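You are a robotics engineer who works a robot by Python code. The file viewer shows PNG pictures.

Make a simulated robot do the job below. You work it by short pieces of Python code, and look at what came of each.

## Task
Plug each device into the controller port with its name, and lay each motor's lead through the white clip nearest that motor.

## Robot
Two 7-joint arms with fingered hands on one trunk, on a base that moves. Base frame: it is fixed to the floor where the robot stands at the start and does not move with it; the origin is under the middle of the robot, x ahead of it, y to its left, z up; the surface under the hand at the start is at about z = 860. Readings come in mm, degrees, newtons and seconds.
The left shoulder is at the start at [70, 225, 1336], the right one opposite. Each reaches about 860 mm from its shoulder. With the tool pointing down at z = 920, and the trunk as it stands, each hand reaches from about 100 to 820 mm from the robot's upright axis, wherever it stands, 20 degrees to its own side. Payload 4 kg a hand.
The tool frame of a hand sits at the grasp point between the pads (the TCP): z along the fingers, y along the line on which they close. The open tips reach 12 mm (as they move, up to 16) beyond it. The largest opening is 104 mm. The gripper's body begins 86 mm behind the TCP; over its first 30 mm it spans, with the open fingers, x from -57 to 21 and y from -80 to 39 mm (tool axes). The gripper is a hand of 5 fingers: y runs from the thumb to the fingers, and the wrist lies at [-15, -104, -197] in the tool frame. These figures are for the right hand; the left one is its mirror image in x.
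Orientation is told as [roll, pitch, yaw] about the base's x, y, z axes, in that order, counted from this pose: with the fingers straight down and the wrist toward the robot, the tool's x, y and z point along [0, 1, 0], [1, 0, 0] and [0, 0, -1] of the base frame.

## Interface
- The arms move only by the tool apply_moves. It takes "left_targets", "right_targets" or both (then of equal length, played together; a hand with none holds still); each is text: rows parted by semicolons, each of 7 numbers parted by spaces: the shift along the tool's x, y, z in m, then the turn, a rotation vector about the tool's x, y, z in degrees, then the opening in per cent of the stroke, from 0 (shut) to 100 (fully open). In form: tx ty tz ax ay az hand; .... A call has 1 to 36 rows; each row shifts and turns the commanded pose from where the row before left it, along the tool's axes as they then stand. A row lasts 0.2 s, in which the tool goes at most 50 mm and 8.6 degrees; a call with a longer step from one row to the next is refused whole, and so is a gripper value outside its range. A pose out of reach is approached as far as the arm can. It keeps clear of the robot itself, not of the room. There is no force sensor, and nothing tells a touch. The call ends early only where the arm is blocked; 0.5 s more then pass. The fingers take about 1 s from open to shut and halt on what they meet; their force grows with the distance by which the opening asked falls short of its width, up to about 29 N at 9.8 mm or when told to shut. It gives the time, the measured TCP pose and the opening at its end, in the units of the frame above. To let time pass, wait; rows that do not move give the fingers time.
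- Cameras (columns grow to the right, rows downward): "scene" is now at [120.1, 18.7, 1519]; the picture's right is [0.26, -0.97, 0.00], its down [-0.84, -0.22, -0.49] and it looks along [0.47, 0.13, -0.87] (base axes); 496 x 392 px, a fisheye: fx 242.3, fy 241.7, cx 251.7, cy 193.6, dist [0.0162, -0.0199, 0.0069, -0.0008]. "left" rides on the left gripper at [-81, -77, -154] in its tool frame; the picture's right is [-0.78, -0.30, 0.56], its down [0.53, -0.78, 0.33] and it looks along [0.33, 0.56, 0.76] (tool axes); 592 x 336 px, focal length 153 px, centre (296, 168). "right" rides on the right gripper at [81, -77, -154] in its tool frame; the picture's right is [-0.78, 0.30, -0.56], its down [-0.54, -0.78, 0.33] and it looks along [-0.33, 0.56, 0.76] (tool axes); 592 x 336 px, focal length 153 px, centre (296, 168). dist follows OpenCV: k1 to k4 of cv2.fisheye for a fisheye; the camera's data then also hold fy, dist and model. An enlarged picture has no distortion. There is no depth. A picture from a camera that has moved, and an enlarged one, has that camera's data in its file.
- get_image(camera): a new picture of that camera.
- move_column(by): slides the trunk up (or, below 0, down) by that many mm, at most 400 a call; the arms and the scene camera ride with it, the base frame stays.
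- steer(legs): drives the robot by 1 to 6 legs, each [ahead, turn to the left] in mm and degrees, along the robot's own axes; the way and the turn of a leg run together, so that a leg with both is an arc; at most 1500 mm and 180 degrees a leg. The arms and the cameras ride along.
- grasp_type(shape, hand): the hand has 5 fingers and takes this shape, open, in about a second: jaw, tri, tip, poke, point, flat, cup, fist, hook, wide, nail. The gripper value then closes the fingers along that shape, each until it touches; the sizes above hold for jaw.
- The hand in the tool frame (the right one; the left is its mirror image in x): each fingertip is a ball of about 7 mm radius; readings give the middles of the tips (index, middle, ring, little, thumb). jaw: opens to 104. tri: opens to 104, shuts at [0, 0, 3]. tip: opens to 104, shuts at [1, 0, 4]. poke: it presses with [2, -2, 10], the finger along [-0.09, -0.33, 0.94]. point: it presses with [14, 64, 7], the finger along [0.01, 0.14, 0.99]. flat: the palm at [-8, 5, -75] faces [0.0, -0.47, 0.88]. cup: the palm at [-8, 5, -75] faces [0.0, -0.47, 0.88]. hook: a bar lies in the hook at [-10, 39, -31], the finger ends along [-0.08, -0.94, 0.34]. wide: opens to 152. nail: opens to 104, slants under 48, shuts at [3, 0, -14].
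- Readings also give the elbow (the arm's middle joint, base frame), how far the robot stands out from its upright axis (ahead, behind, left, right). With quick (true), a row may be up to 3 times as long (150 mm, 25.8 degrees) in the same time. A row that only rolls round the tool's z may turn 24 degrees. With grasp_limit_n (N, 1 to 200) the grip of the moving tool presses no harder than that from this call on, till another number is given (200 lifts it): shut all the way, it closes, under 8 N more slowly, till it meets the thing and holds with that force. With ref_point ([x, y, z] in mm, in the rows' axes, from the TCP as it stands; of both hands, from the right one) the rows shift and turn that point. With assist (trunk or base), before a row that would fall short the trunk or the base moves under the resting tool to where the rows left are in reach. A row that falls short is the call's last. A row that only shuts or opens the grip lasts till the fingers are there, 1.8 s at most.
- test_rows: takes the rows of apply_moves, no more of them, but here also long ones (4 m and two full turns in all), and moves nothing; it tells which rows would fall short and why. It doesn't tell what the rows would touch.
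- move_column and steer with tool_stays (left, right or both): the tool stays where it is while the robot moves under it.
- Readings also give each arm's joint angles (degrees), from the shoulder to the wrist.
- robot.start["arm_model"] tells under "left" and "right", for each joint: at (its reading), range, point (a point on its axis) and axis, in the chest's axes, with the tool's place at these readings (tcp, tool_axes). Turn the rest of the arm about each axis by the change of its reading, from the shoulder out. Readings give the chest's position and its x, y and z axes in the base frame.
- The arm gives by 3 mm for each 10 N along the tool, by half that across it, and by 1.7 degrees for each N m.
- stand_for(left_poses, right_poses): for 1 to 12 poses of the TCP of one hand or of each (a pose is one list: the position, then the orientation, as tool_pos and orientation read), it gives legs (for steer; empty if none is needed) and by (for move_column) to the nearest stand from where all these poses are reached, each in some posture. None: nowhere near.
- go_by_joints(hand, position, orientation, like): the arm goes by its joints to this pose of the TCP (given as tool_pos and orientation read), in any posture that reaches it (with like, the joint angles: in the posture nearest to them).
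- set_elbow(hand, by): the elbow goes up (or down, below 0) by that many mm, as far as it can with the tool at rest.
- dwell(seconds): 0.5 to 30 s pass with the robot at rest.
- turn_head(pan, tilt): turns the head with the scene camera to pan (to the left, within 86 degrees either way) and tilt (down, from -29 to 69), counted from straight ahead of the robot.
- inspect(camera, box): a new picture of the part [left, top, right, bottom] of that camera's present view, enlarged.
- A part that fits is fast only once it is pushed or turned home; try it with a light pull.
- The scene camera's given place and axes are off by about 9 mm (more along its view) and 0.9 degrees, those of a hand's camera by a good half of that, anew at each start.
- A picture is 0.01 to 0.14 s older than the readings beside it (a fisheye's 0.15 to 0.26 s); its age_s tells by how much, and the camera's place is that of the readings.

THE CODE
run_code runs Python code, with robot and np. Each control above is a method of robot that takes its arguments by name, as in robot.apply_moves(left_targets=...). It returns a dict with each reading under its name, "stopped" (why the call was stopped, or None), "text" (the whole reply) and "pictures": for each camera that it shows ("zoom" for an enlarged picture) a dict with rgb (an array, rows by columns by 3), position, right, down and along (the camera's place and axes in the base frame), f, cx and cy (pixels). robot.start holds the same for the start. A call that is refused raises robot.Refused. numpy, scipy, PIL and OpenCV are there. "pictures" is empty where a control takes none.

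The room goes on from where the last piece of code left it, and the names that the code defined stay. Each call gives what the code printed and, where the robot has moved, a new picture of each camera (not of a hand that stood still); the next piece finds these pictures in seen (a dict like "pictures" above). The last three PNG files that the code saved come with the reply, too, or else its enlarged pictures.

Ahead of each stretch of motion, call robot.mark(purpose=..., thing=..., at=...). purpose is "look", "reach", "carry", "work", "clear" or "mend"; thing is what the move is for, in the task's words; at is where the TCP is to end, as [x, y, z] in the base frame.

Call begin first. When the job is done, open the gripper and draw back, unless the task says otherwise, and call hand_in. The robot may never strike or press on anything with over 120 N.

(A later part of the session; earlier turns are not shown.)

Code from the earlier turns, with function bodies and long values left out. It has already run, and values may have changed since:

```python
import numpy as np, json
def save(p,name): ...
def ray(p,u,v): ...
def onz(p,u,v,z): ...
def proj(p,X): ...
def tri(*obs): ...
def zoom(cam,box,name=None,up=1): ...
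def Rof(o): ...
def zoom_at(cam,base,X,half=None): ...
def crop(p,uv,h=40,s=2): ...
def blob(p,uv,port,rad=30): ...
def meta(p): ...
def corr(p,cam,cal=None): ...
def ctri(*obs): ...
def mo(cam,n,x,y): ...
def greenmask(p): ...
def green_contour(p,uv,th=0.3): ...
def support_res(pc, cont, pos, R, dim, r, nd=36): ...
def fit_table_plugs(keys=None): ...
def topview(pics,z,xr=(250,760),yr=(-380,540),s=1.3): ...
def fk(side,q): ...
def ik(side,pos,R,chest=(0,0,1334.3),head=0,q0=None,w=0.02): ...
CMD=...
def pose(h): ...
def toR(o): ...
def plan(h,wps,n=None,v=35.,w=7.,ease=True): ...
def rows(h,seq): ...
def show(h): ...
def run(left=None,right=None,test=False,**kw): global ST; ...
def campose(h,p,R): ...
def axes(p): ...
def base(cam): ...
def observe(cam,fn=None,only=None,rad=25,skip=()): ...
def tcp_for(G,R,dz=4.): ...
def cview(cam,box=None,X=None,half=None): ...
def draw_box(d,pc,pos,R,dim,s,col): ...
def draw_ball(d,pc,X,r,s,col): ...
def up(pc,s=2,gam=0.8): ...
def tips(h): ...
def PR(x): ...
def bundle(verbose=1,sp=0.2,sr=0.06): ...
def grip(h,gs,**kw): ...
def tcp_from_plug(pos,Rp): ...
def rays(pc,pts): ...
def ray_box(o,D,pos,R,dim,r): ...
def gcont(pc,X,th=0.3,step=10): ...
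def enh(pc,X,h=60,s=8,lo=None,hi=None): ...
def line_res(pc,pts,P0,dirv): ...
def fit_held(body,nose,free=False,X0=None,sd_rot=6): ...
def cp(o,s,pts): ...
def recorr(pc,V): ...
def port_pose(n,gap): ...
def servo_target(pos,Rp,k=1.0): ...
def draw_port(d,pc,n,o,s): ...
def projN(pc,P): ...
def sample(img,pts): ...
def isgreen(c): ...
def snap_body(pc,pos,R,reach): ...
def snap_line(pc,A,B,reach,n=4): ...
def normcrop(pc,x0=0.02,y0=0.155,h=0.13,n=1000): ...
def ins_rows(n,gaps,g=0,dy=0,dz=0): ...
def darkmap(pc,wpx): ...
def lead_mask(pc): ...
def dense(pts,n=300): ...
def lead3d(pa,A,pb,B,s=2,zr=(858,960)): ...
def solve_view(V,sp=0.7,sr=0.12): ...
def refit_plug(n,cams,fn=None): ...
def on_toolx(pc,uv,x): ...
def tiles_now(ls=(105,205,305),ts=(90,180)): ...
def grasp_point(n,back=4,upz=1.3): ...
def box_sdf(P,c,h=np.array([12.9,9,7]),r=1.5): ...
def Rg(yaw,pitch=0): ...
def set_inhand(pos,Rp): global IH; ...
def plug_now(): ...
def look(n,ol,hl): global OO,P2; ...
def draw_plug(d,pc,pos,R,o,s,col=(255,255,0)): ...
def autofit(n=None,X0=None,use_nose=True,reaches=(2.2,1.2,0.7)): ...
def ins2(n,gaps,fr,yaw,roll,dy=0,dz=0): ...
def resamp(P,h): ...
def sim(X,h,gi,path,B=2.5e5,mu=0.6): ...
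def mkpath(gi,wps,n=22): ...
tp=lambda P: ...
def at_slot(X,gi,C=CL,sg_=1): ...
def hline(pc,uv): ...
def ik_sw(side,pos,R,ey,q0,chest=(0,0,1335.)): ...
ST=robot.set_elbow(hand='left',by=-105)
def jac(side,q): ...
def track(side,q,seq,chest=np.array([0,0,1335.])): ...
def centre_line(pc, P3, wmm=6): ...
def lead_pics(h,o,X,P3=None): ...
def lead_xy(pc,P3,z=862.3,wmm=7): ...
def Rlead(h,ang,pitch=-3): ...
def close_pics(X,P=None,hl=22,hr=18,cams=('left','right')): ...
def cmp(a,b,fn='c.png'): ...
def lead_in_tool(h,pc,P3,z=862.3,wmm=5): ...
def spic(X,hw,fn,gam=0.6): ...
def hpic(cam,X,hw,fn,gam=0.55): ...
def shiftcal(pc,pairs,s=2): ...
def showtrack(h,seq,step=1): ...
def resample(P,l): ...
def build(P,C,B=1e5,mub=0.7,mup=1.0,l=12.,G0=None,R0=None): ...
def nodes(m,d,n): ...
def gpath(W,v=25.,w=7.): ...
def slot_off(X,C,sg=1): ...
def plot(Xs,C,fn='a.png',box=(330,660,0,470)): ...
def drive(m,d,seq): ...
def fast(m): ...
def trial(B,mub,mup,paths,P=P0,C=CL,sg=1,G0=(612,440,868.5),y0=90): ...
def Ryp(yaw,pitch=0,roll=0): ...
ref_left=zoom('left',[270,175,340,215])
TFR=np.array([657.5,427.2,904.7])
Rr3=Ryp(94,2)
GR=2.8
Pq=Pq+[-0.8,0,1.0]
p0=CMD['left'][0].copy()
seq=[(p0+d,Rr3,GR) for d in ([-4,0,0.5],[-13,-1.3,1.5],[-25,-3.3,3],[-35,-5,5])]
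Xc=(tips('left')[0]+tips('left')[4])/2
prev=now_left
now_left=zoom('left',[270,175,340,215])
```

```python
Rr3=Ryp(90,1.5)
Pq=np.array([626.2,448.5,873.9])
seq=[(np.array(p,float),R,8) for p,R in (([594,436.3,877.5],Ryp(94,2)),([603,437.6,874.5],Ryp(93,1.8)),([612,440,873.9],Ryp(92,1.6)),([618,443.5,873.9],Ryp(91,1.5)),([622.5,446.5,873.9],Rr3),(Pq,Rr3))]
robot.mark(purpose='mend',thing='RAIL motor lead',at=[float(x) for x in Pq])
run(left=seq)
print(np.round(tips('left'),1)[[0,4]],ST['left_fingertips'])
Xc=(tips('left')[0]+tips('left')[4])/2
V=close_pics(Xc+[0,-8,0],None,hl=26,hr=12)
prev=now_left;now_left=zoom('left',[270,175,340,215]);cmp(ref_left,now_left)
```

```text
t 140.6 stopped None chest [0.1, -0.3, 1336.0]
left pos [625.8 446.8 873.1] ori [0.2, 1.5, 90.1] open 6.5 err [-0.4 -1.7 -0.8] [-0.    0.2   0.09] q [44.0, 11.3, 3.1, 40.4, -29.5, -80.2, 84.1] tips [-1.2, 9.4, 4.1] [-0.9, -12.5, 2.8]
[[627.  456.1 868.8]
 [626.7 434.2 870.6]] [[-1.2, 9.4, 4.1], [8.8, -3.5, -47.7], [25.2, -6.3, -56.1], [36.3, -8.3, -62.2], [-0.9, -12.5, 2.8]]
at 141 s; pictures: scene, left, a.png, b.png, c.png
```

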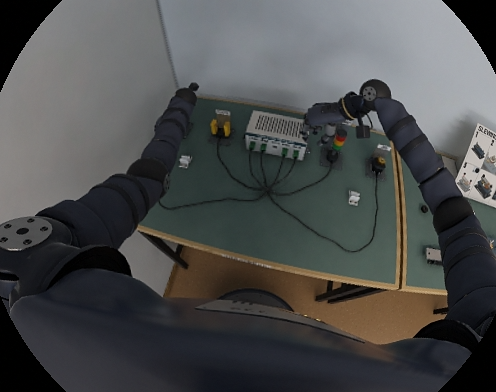

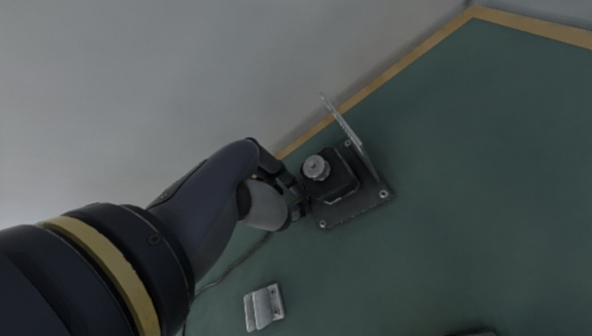

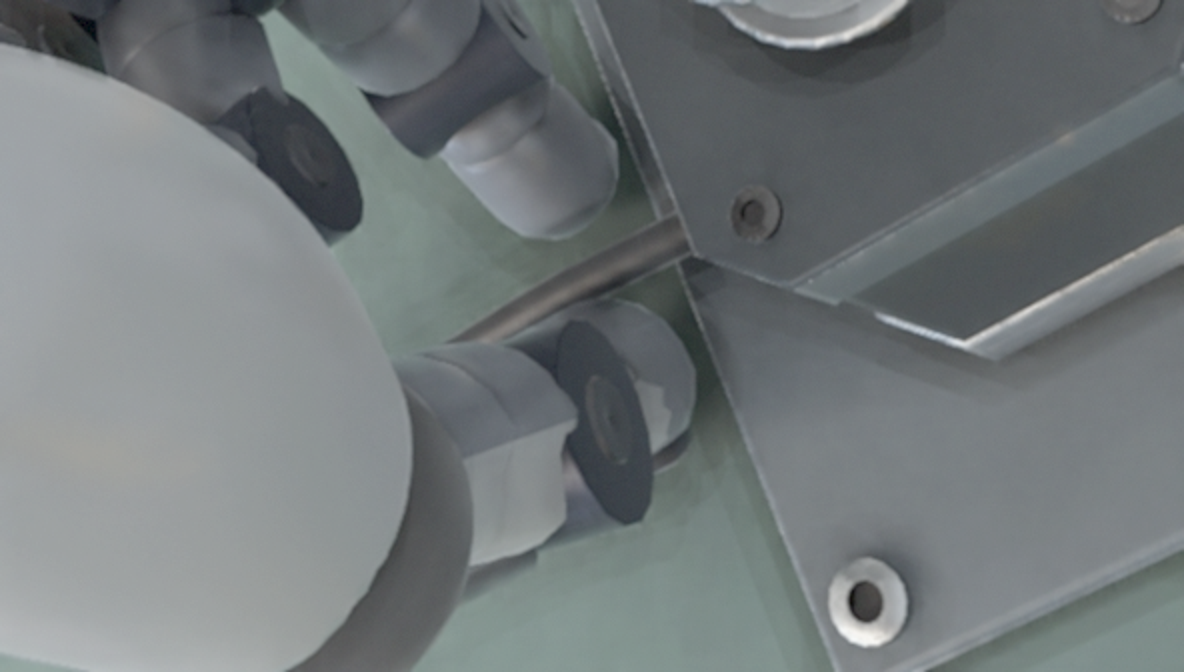

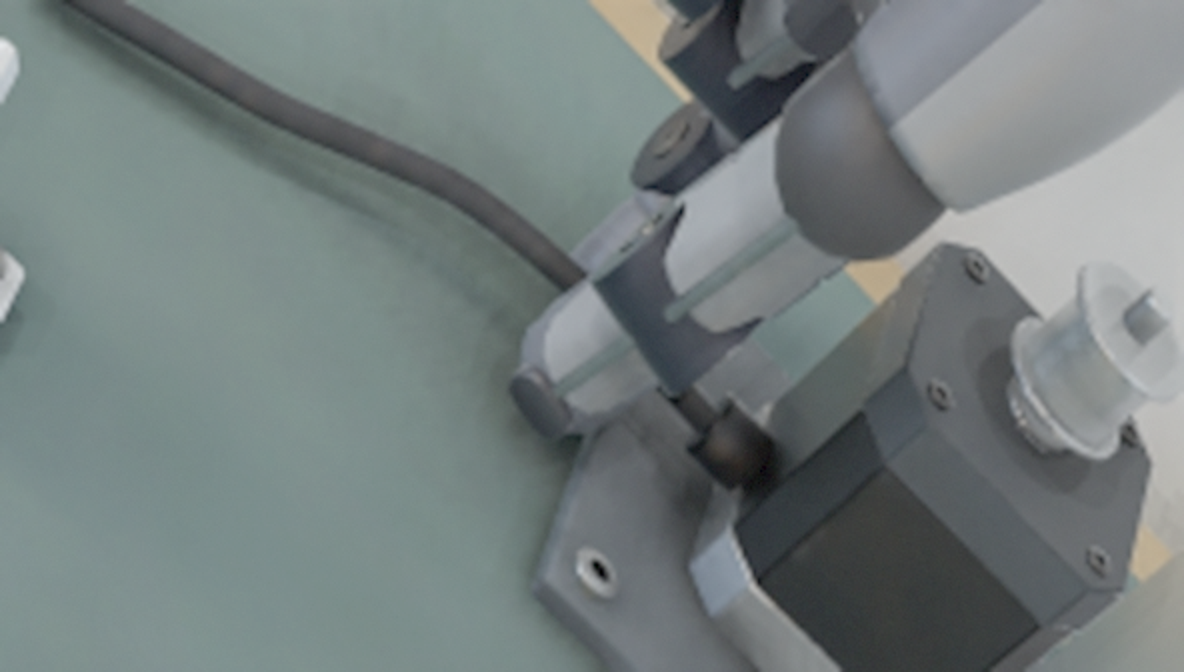

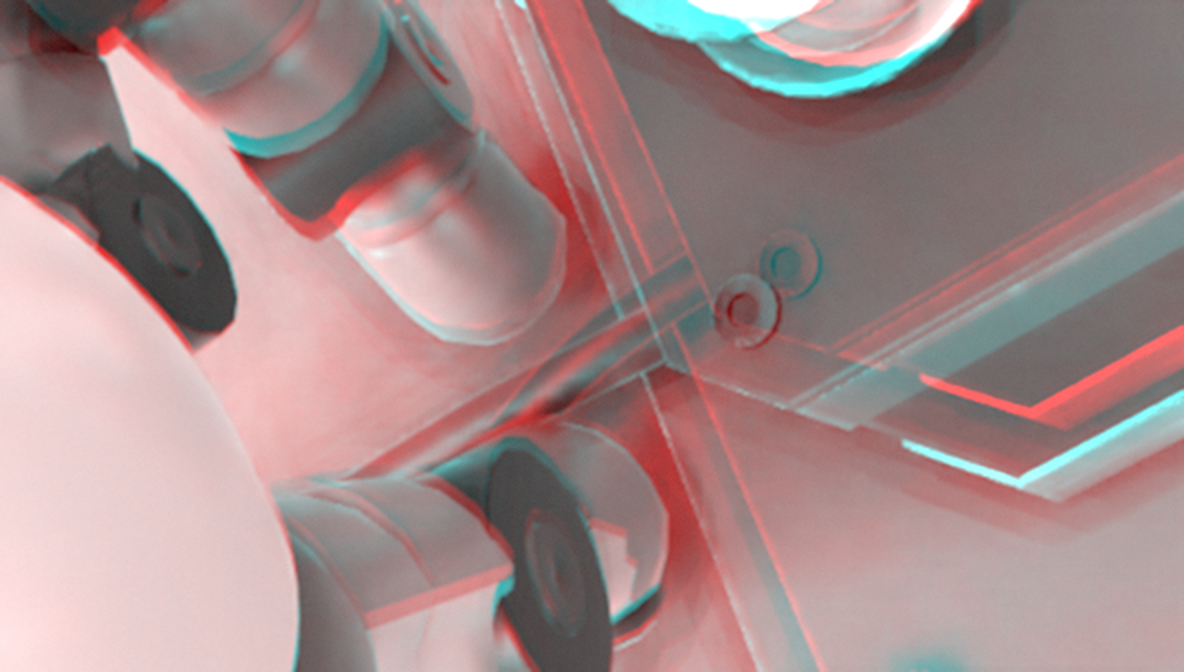

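```python
Pq=np.array([626.2,455.5,873.7])
seq=[(np.array(p,float),Rr3,8) for p in ([622,451.5,873.7],[616,454.5,873.7],[620.5,455.5,873.7],Pq)]
run(left=seq)
print(np.round(tips('left'),1)[[0,4]],ST['left_fingertips'])
Xc=(tips('left')[0]+tips('left')[4])/2
V=close_pics(Xc+[0,-10,0],None,hl=28,hr=12)
```

```text
t 141.9 stopped None chest [-0.9, -0.3, 1337.4]
left pos [622.4 455.  872.9] ori [0.3, 1.4, 90.3] open 8.7 err [-3.8 -0.5 -0.8] [0.1  0.3  0.29] q [44.3, 11.9, 3.4, 39.7, -29.4, -79.7, 83.8] tips [-0.7, 10.7, 4.4] [2.2, -11.8, 3.1]
[[623.  465.6 868.2]
 [620.2 443.1 870.1]] [[-0.7, 10.7, 4.4], [8.8, -3.5, -47.7], [25.2, -6.3, -56.1], [36.3, -8.3, -62.2], [2.2, -11.8, 3.1]]
at 142 s; pictures: scene, left, a.png, b.png
```

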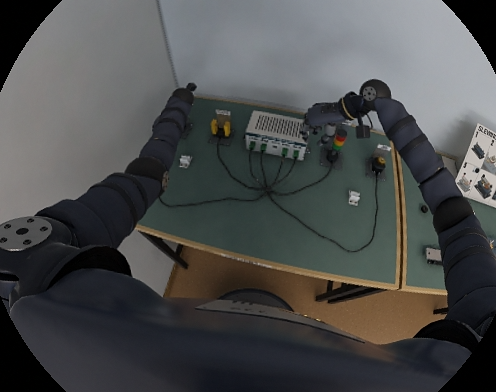

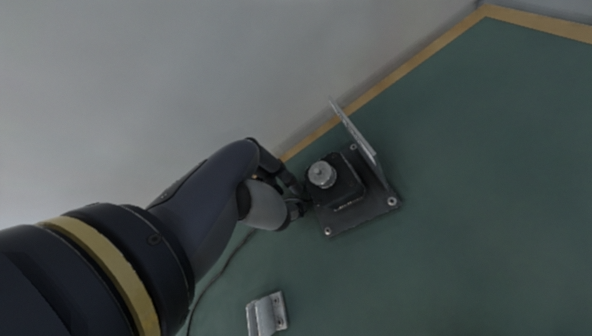

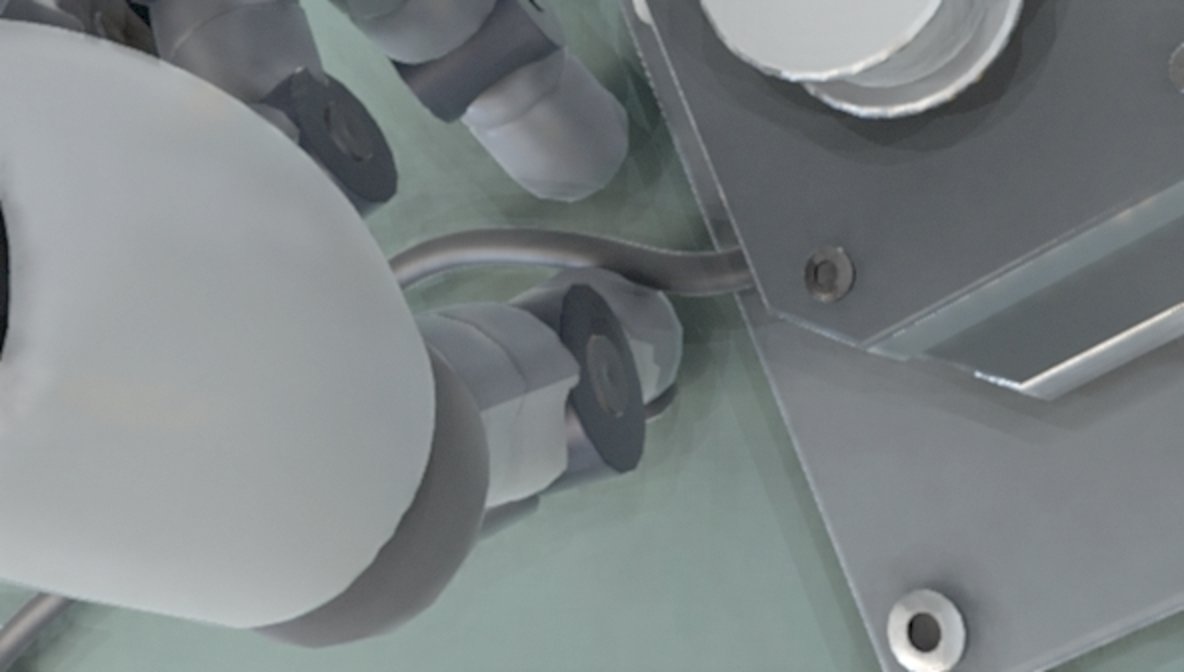

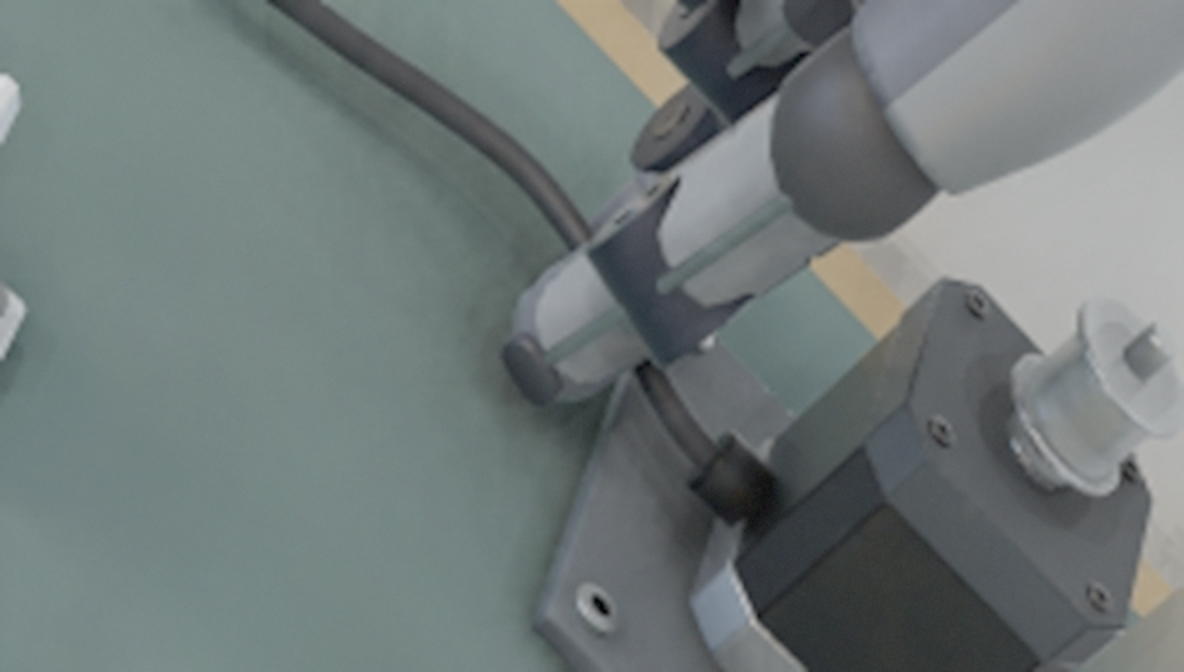

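```python
rr=shiftcal(V['right'],[('r2',(596,607)),(TFR,(939,431))])
ll=shiftcal(V['left'],[('r2',(926,630)),(TFR,(829,273))])
Al=[(745,268),(700,274),(660,268),(620,258),(570,250),(520,246),(470,247),(430,256),(400,272)]
Br=[(712,462),(680,428),(650,385),(640,362),(612,300),(580,238),(550,195),(515,160),(470,122),(420,85),(360,45),(295,3)]
L3=lead3d(ll,Al,rr,Br,zr=(860,895));print(np.round(L3,1))
print('thumb',tri((ll,605/2,345/2),(rr,572/2,335/2)))
for pc,fn in ((ll,'a.png'),(rr,'b.png')):
    im,d=up(pc,2,0.5);t=tips('left');draw_ball(d,pc,t[0],7,2,(255,0,0));draw_ball(d,pc,t[4],8.3,2,(255,0,0));im.save(fn)
```

```text
shift [[-14.9, 2.2], [-13.8, 2.0]]
shift [[10.2, -4.8], [11.6, -5.3]]
[[637.9 442.6 872.5   0.4]
 [633.3 444.3 872.5   0.2]
 [629.6 446.8 872.8   0.5]
 [626.  449.7 873.    0.2]
 [621.1 453.  873.2   0.2]
 [615.9 456.1 873.5   0.4]
 [610.  459.  873.2   0.3]
 [604.3 461.  872.2   0.3]
 [599.7 461.5 871.8   0.3]]
thumb (array([620.2, 443.4, 870.7]), [0.2, 0.2])
at 142 s; pictures: a.png, b.png
```

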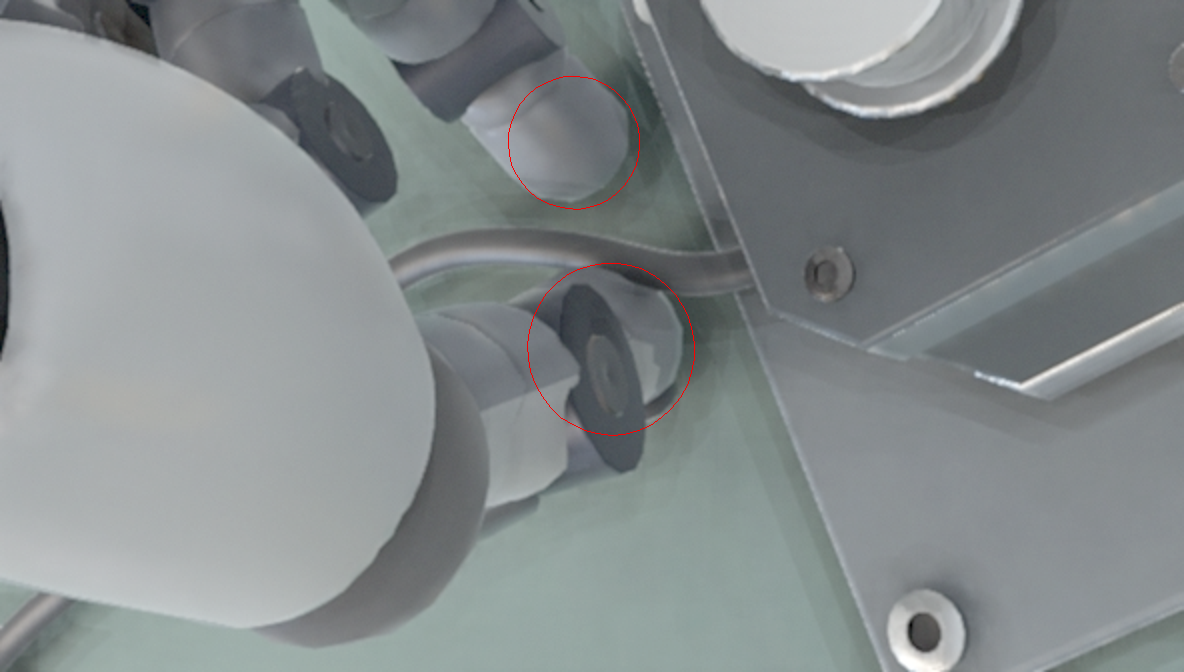

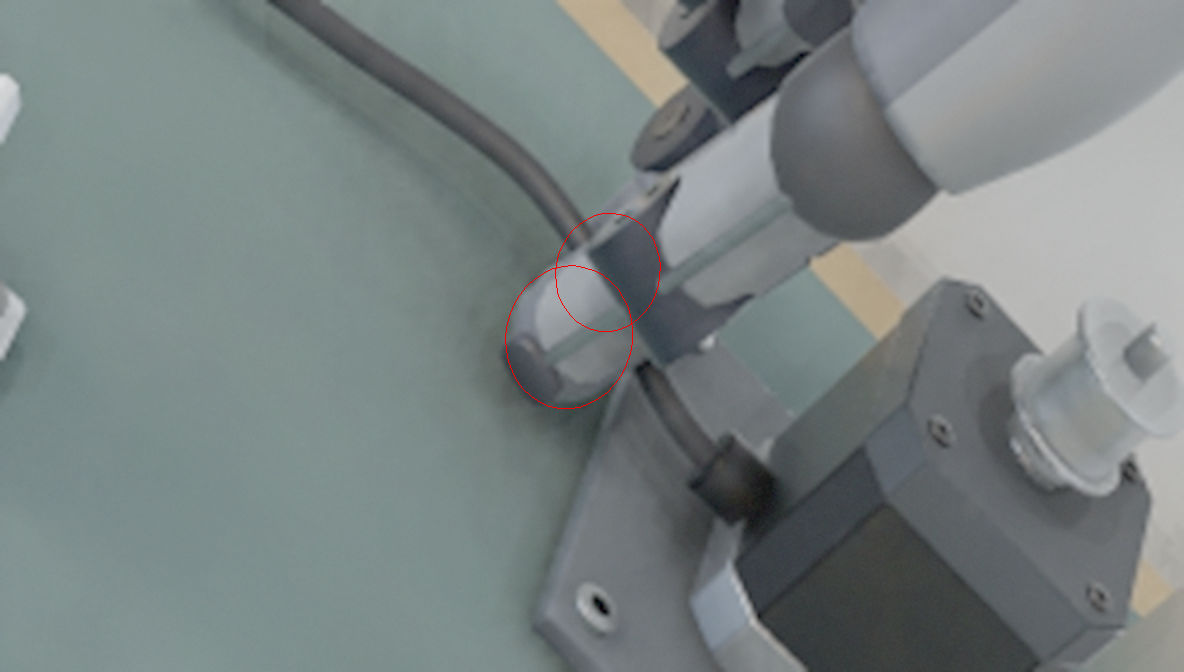

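```python
seq=[(np.array(p,float),Rr3,8) for p in ([624,450,875.5],[623,444.5,880],[622,442,890],[622,442,895])]
robot.mark(purpose='mend',thing='RAIL motor lead',at=[622.,442.,895.])
run(left=seq)
V=close_pics(np.array([620,445,875.]),None,hl=28,hr=14)
pl0=V['left']
```

```text
t 143.1 stopped None chest [0.1, 0.2, 1336.3]
left pos [621.8 440.5 892.5] ori [0.1, 1.5, 90.1] open 7.8 err [-0.2 -1.5 -2.5] [-0.   0.1  0.1] q [41.8, 10.8, 3.5, 48.2, -29.4, -85.1, 81.7] tips [-1.2, 11.2, 4.4] [-0.3, -12.0, 3.4]
at 143 s; pictures: scene, left, a.png, b.png
```

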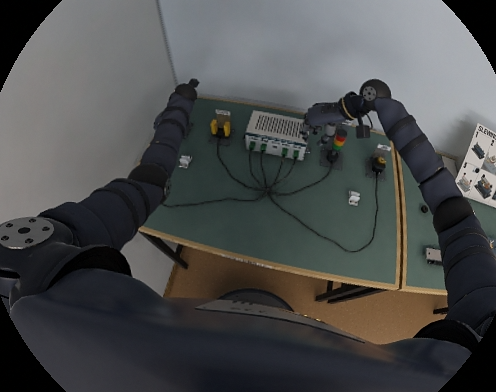

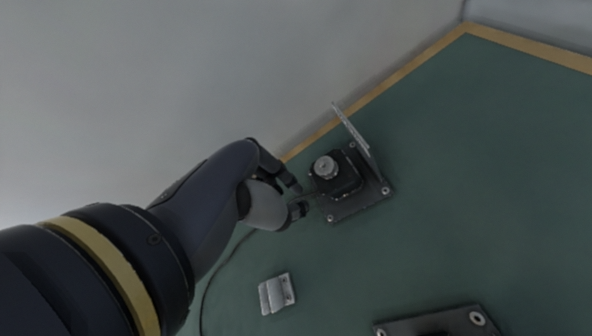

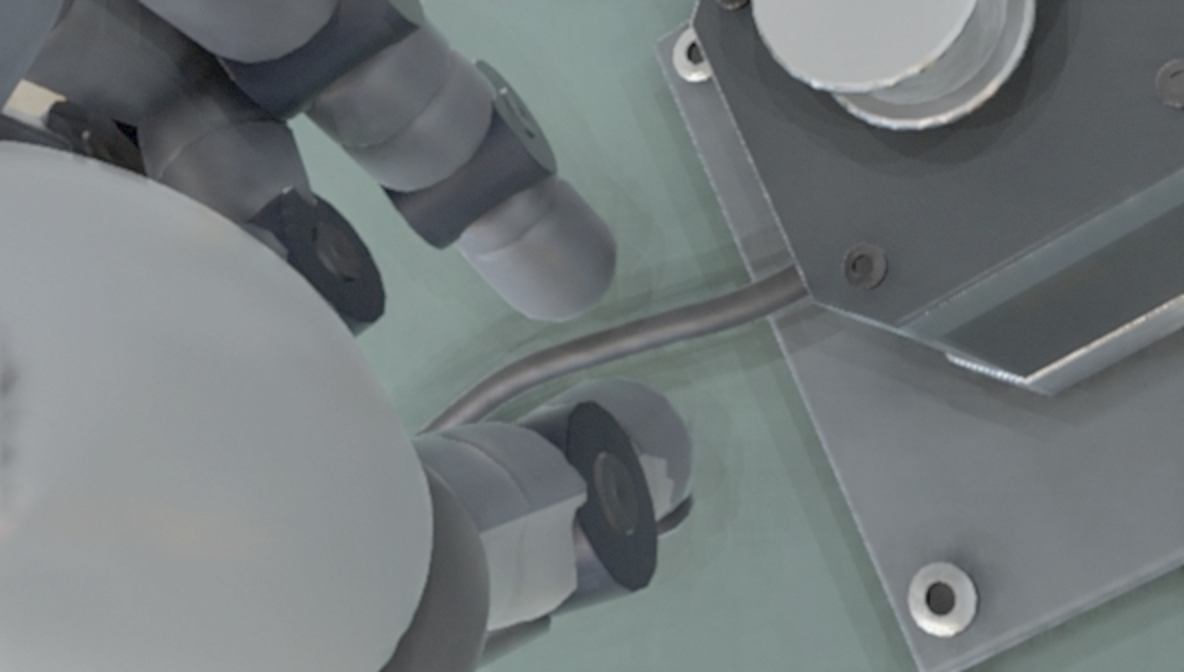

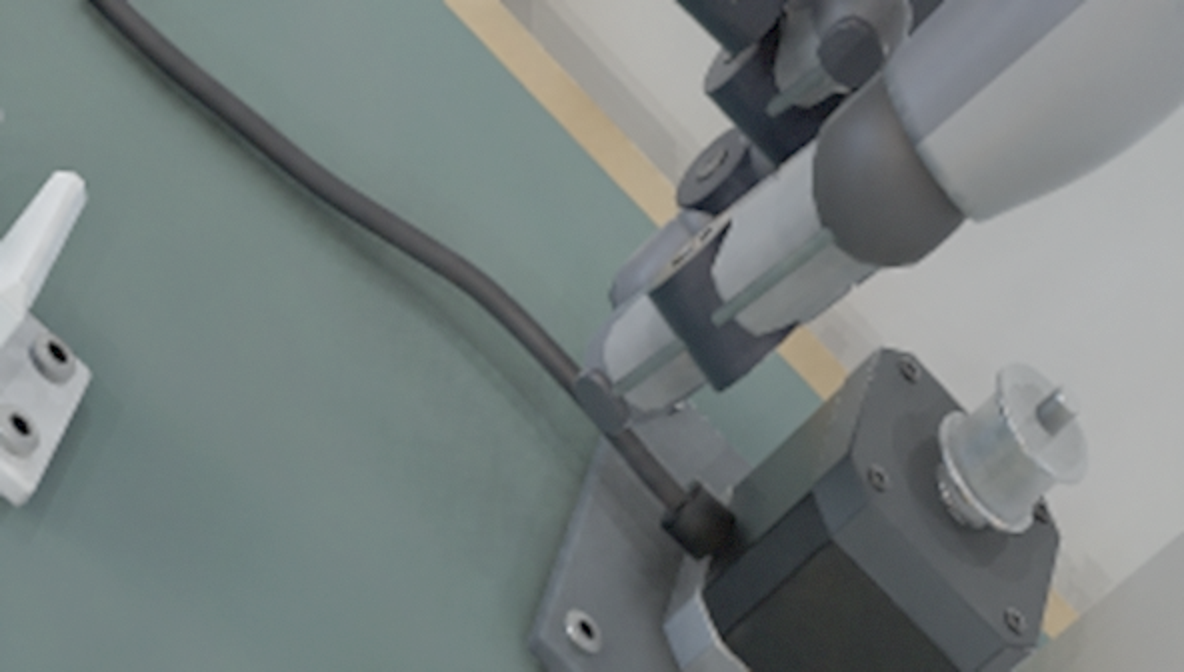

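```python
ST=robot.grasp_type(shape='nail',hand='left');print(ST['stopped'],ST['left_opening'],ST['left_fingertips'])
CMD['left'][2]=100
p0=CMD['left'][0].copy()
Rn=Ryp(82,0)
run(left=[(p0+[0,1.5,0],Ryp(86,0.7),13),(p0+[0,3,0],Rn,13),(p0+[0,3,0],Rn,13)],grasp_limit_n=8)
print(np.round(tips('left'),1),ST['left_fingertips'])
Xc=(tips('left')[0]+tips('left')[4])/2
V=close_pics(Xc+[0,0,-12],None,hl=36,hr=18)
```

```text
None 89.2 [[0.6, 58.0, 2.0], [8.8, -3.5, -47.7], [25.2, -6.3, -56.1], [36.3, -8.3, -62.2], [0.0, -58.5, 1.8]]
t 145.1 stopped None chest [0.2, 0.0, 1336.3]
left pos [621.1 444.6 892.4] ori [0.2, 0.3, 82.2] open 33.7 err [-0.9 -0.4 -2.6] [-0.27  0.24  0.2 ] q [38.2, 11.9, 2.5, 53.8, -27.5, -82.5, 74.8] tips [-1.9, 20.4, -12.2] [-2.1, -22.8, -14.0]
[[625.8 464.6 904.5]
 [612.1 442.6 940.1]
 [595.5 442.  948.6]
 [584.3 441.6 954.8]
 [620.1 421.8 906.5]] [[-1.9, 20.4, -12.2], [8.8, -3.5, -47.7], [25.2, -6.3, -56.1], [36.3, -8.3, -62.2], [-2.1, -22.8, -14.0]]
at 146 s; pictures: scene, left, a.png, b.png
```

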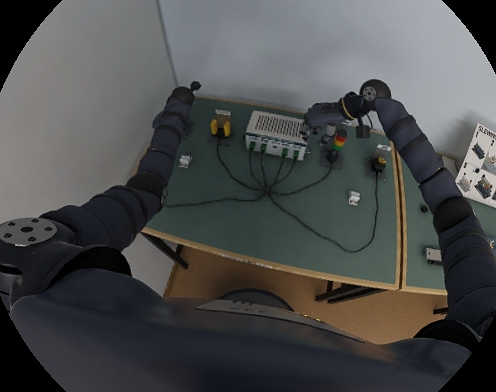

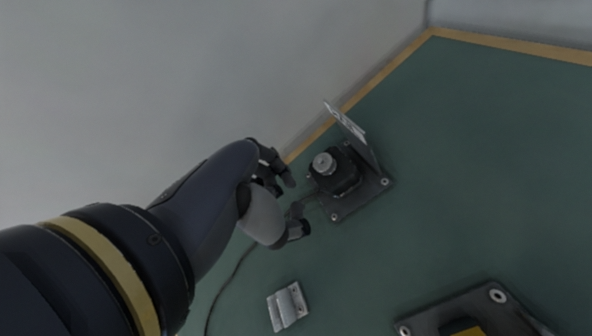

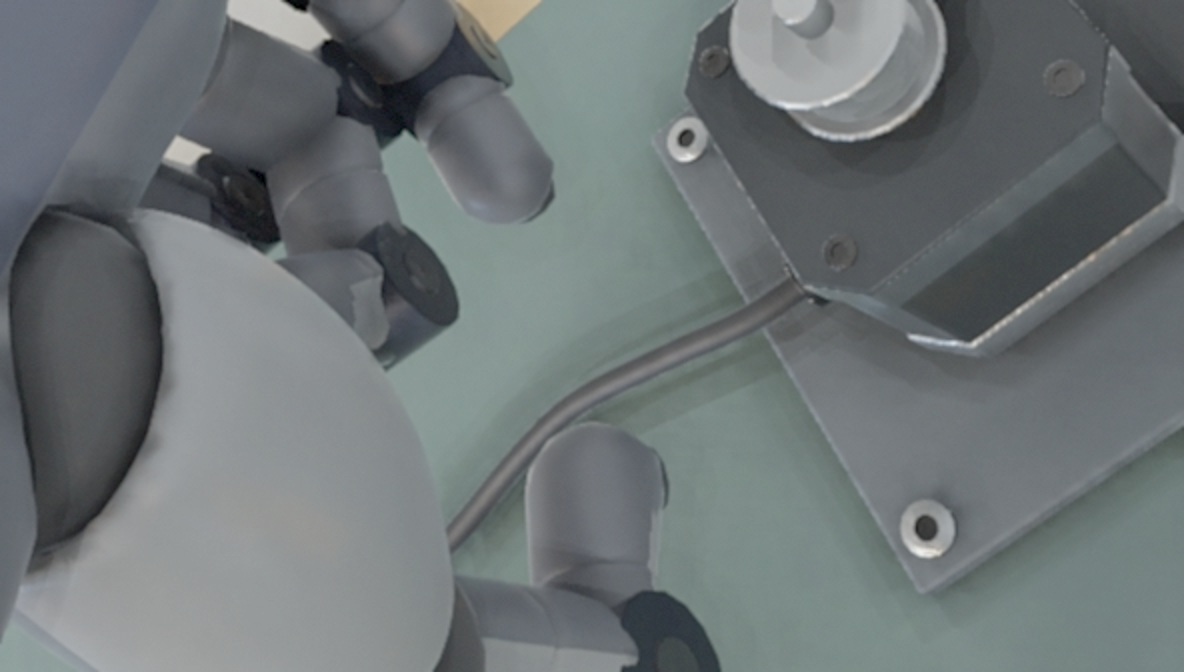

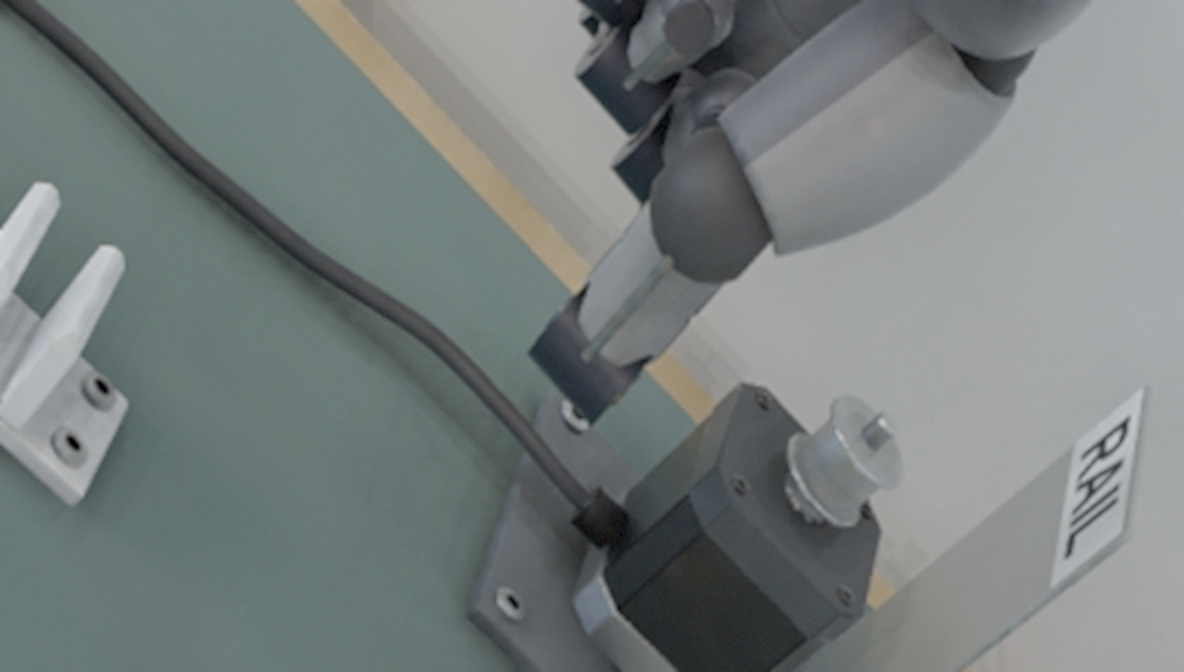

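```python
r_=robot.get_image(camera='left');print(r_['text'][:900])
V=close_pics(Xc+[0,0,-12],None,hl=36,hr=18)
```

```text
taken
at 146 s; pictures: a.png, b.png
```

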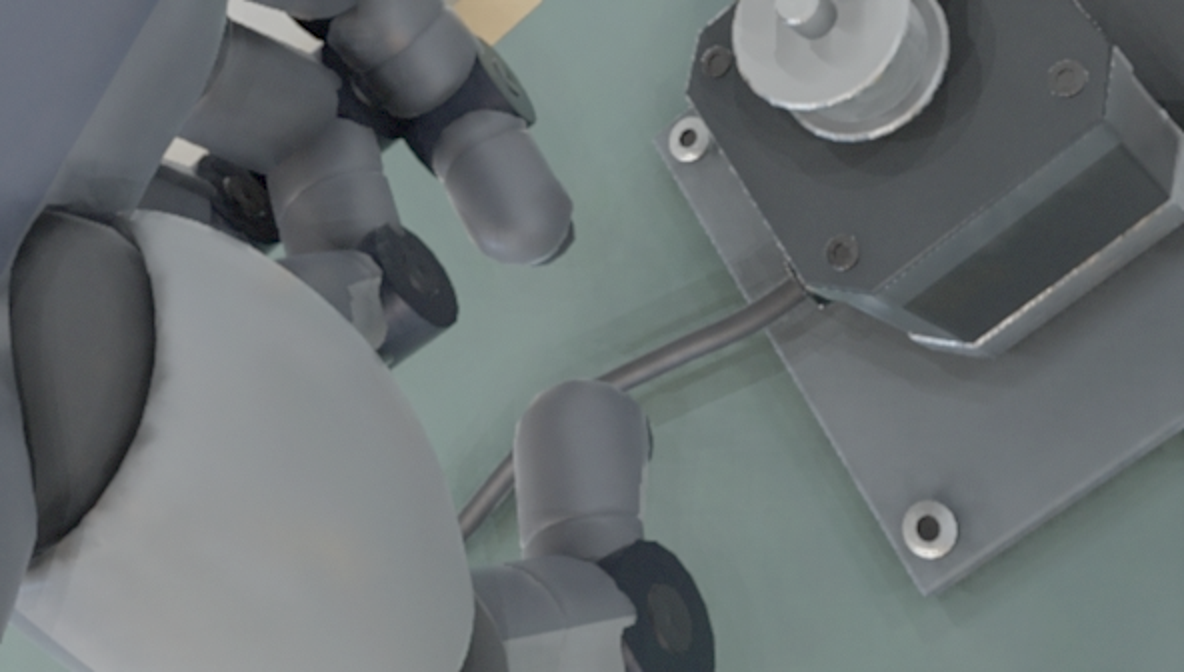

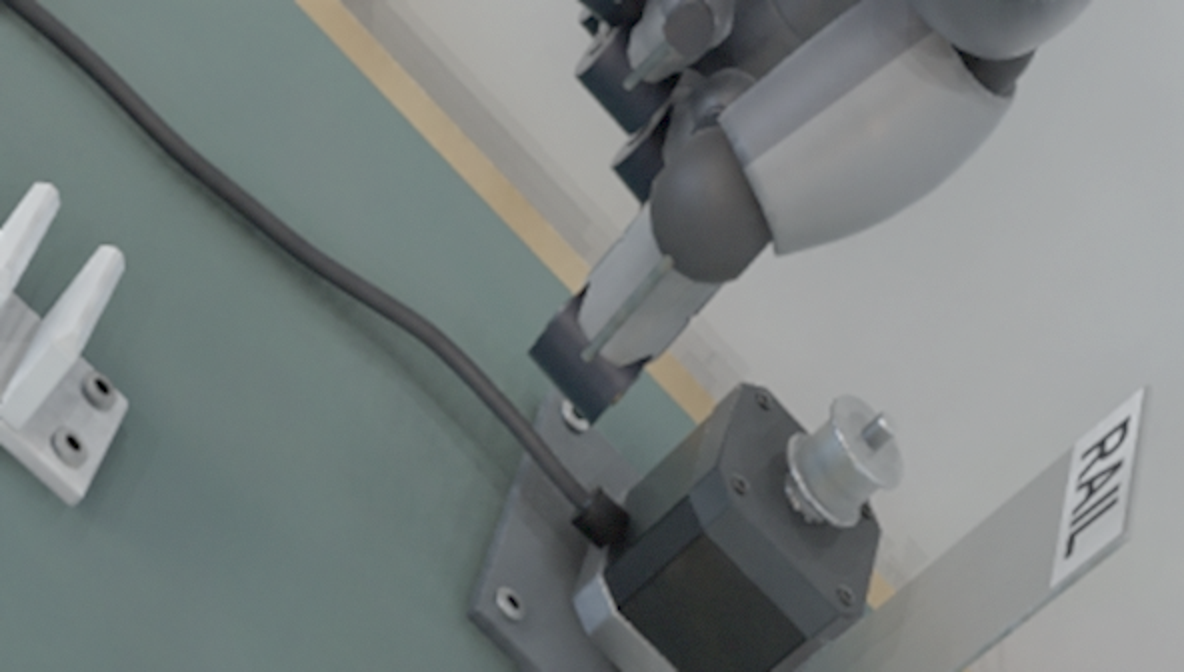

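```python
rr=shiftcal(V['right'],[('r2',(510,602)),('cl3',(69,445)),(TFR,(740,485))])
ll=shiftcal(pl0,[('r2',(942,598)),(TFR,(865,266))])
Al=[(795,285),(760,299),(720,312),(680,323),(640,335),(590,351),(540,369),(500,388),(460,414)]
Br=[(590,510),(560,475),(530,440),(495,400),(460,362),(420,328),(370,296),(320,264),(260,218),(200,168),(140,112),(70,50)]
L3=lead3d(ll,Al,rr,Br,zr=(860,895));print(np.round(L3,1))
```

```text
shift [[-10.5, 4.5], [-11.1, 5.9], [-9.5, 5.0]]
shift [[11.6, -1.8], [13.2, -2.3]]
[[639.9 441.8 873.2   0.4]
 [635.5 442.5 873.    0.3]
 [630.6 443.7 872.8   0.4]
 [625.4 445.1 872.2   0.5]
 [620.2 446.4 872.    0.2]
 [613.4 448.1 871.5   0.3]
 [606.  449.8 870.5   0.4]
 [599.4 450.8 869.2   0.2]
 [591.8 451.6 867.    0.3]]
at 146 s; pictures: none, as the robot has not moved
```

```python
ref_left=zoom('left',[262,168,346,216])
Pq=np.array([622.3,446.8,857.7])
seq=[(np.array([622,446,z],float),Rn,13) for z in (888,876,866)]+[(Pq+[0,0,2.5],Rn,13),(Pq,Rn,13)]
run(left=seq)
print(np.round(tips('left'),1)[[0,4]],ST['left_fingertips'])
Xc=(tips('left')[0]+tips('left')[4])/2
V=close_pics(Xc+[0,-5,0],None,hl=32,hr=14)
now_left=zoom('left',[262,168,346,216]);cmp(ref_left,now_left)
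```

```text
t 147.1 stopped None chest [0.0, 0.2, 1336.3]
left pos [622.  446.1 855.4] ori [0.2, 0.3, 82.2] open 13.8 err [-0.3 -0.7 -2.3] [-0.27  0.24  0.2 ] q [39.2, 11.6, 2.1, 45.3, -28.4, -76.1, 78.7] tips [-2.8, 13.8, -13.8] [-1.9, -14.8, -15.2]
[[626.7 459.5 869.1]
 [621.9 431.3 870.7]] [[-2.8, 13.8, -13.8], [9.1, -4.3, -47.1], [25.5, -6.8, -55.1], [36.3, -8.3, -62.2], [-1.9, -14.8, -15.2]]
at 147 s; pictures: scene, left, a.png, b.png, c.png
```

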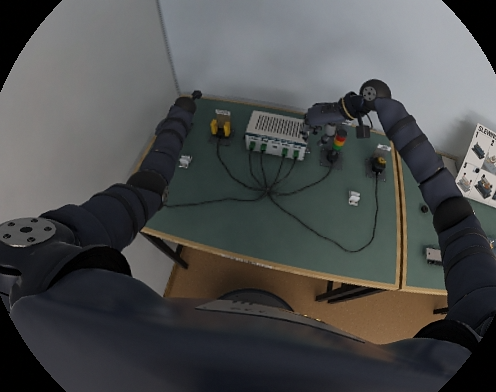

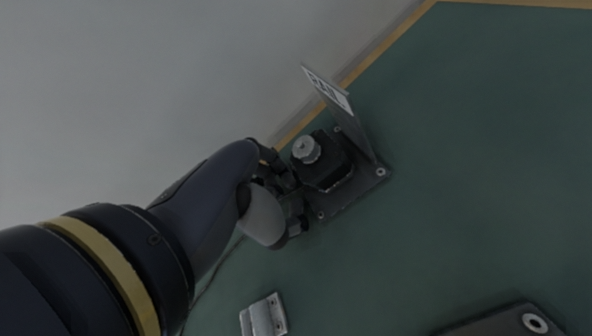

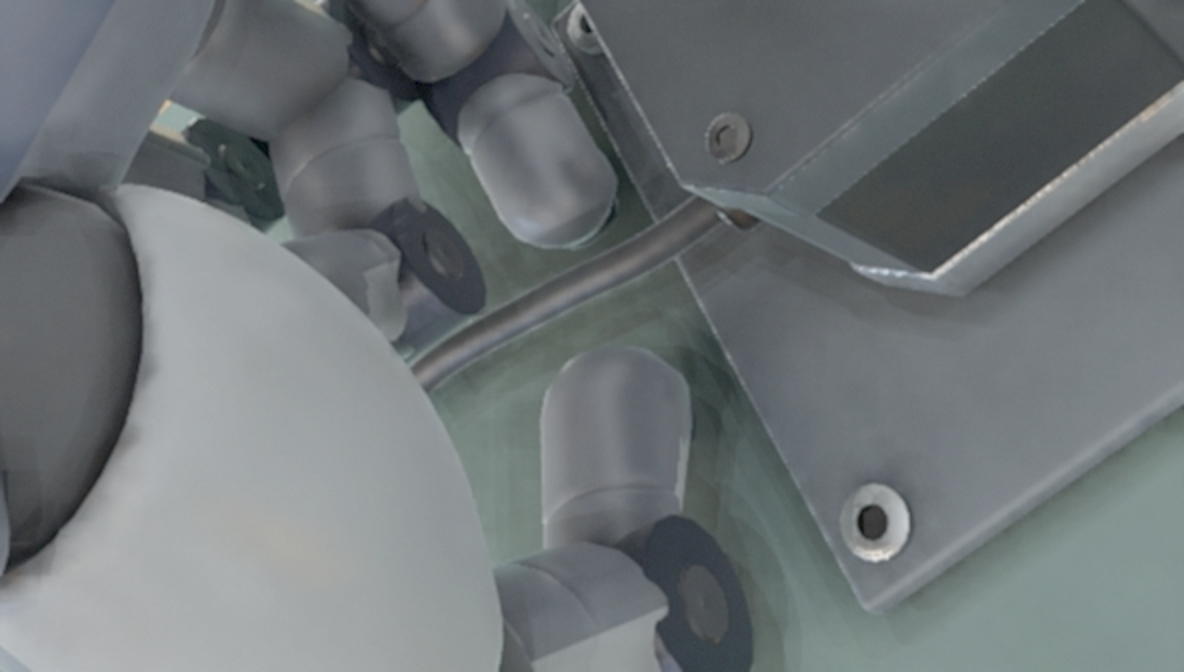

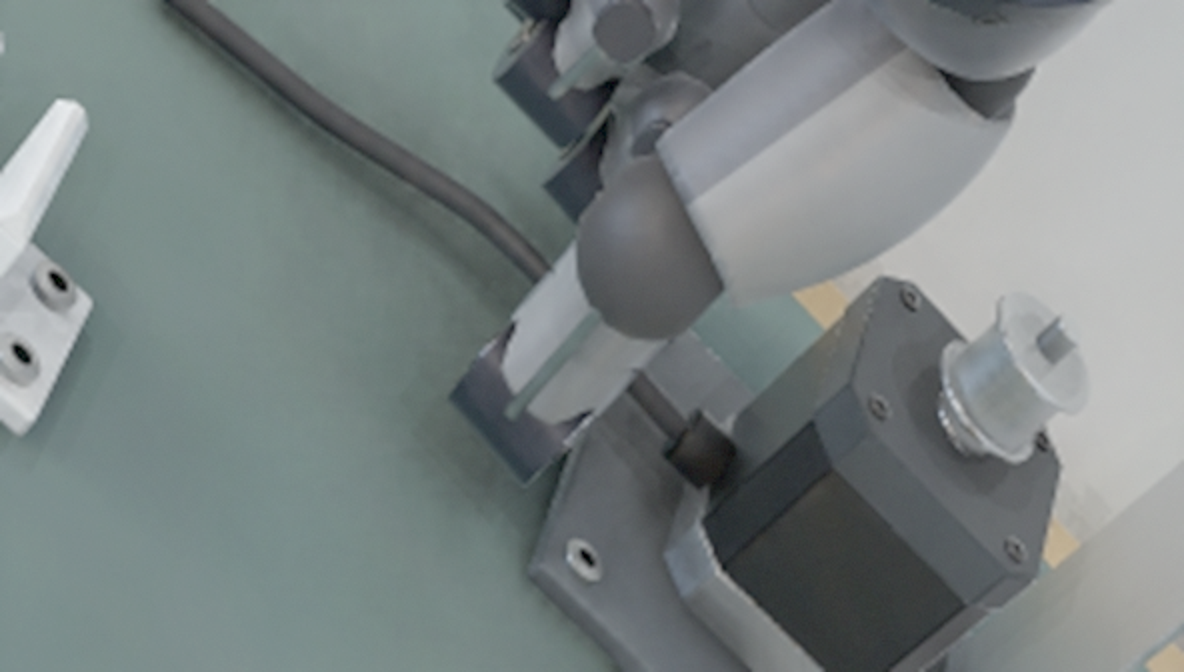

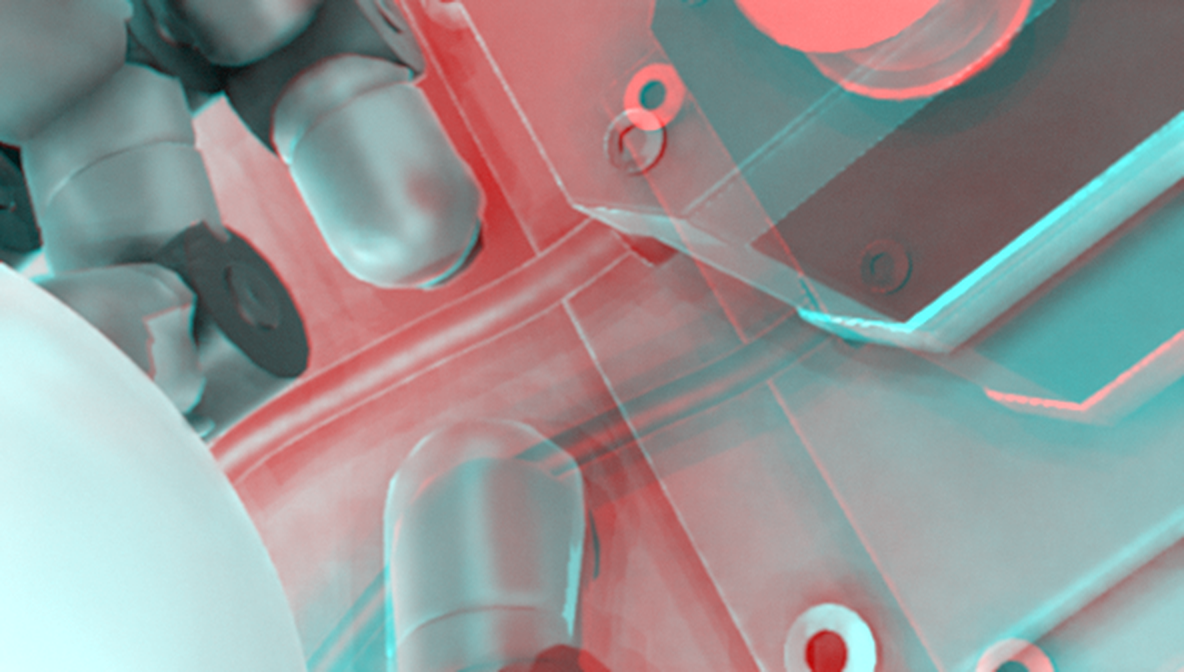

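```python
Pq=Pq+[0,0,-3]
run(left=[(Pq+[0,0,1],Rn,13),(Pq,Rn,13)])
print(np.round(tips('left'),1)[[0,4]],ST['left_fingertips'])
V=close_pics(Xc+[0,-5,0],None,hl=32,hr=14)
now_left=zoom('left',[262,168,346,216]);cmp(ref_left,now_left)
```

```text
t 147.8 stopped None chest [-0.4, 0.0, 1336.4]
left pos [621.4 445.5 852.2] ori [0.1, 0.3, 82.3] open 14.1 err [-0.9 -1.3 -2.5] [-0.28  0.14  0.3 ] q [39.4, 11.6, 2.0, 44.4, -28.5, -75.4, 79.1] tips [-2.8, 13.8, -13.8] [-1.9, -14.8, -15.2]
[[626.1 458.9 865.9]
 [621.3 430.7 867.5]] [[-2.8, 13.8, -13.8], [9.1, -4.3, -47.1], [25.5, -6.8, -55.1], [36.3, -8.3, -62.2], [-1.9, -14.8, -15.2]]
at 148 s; pictures: scene, a.png, b.png, c.png
```

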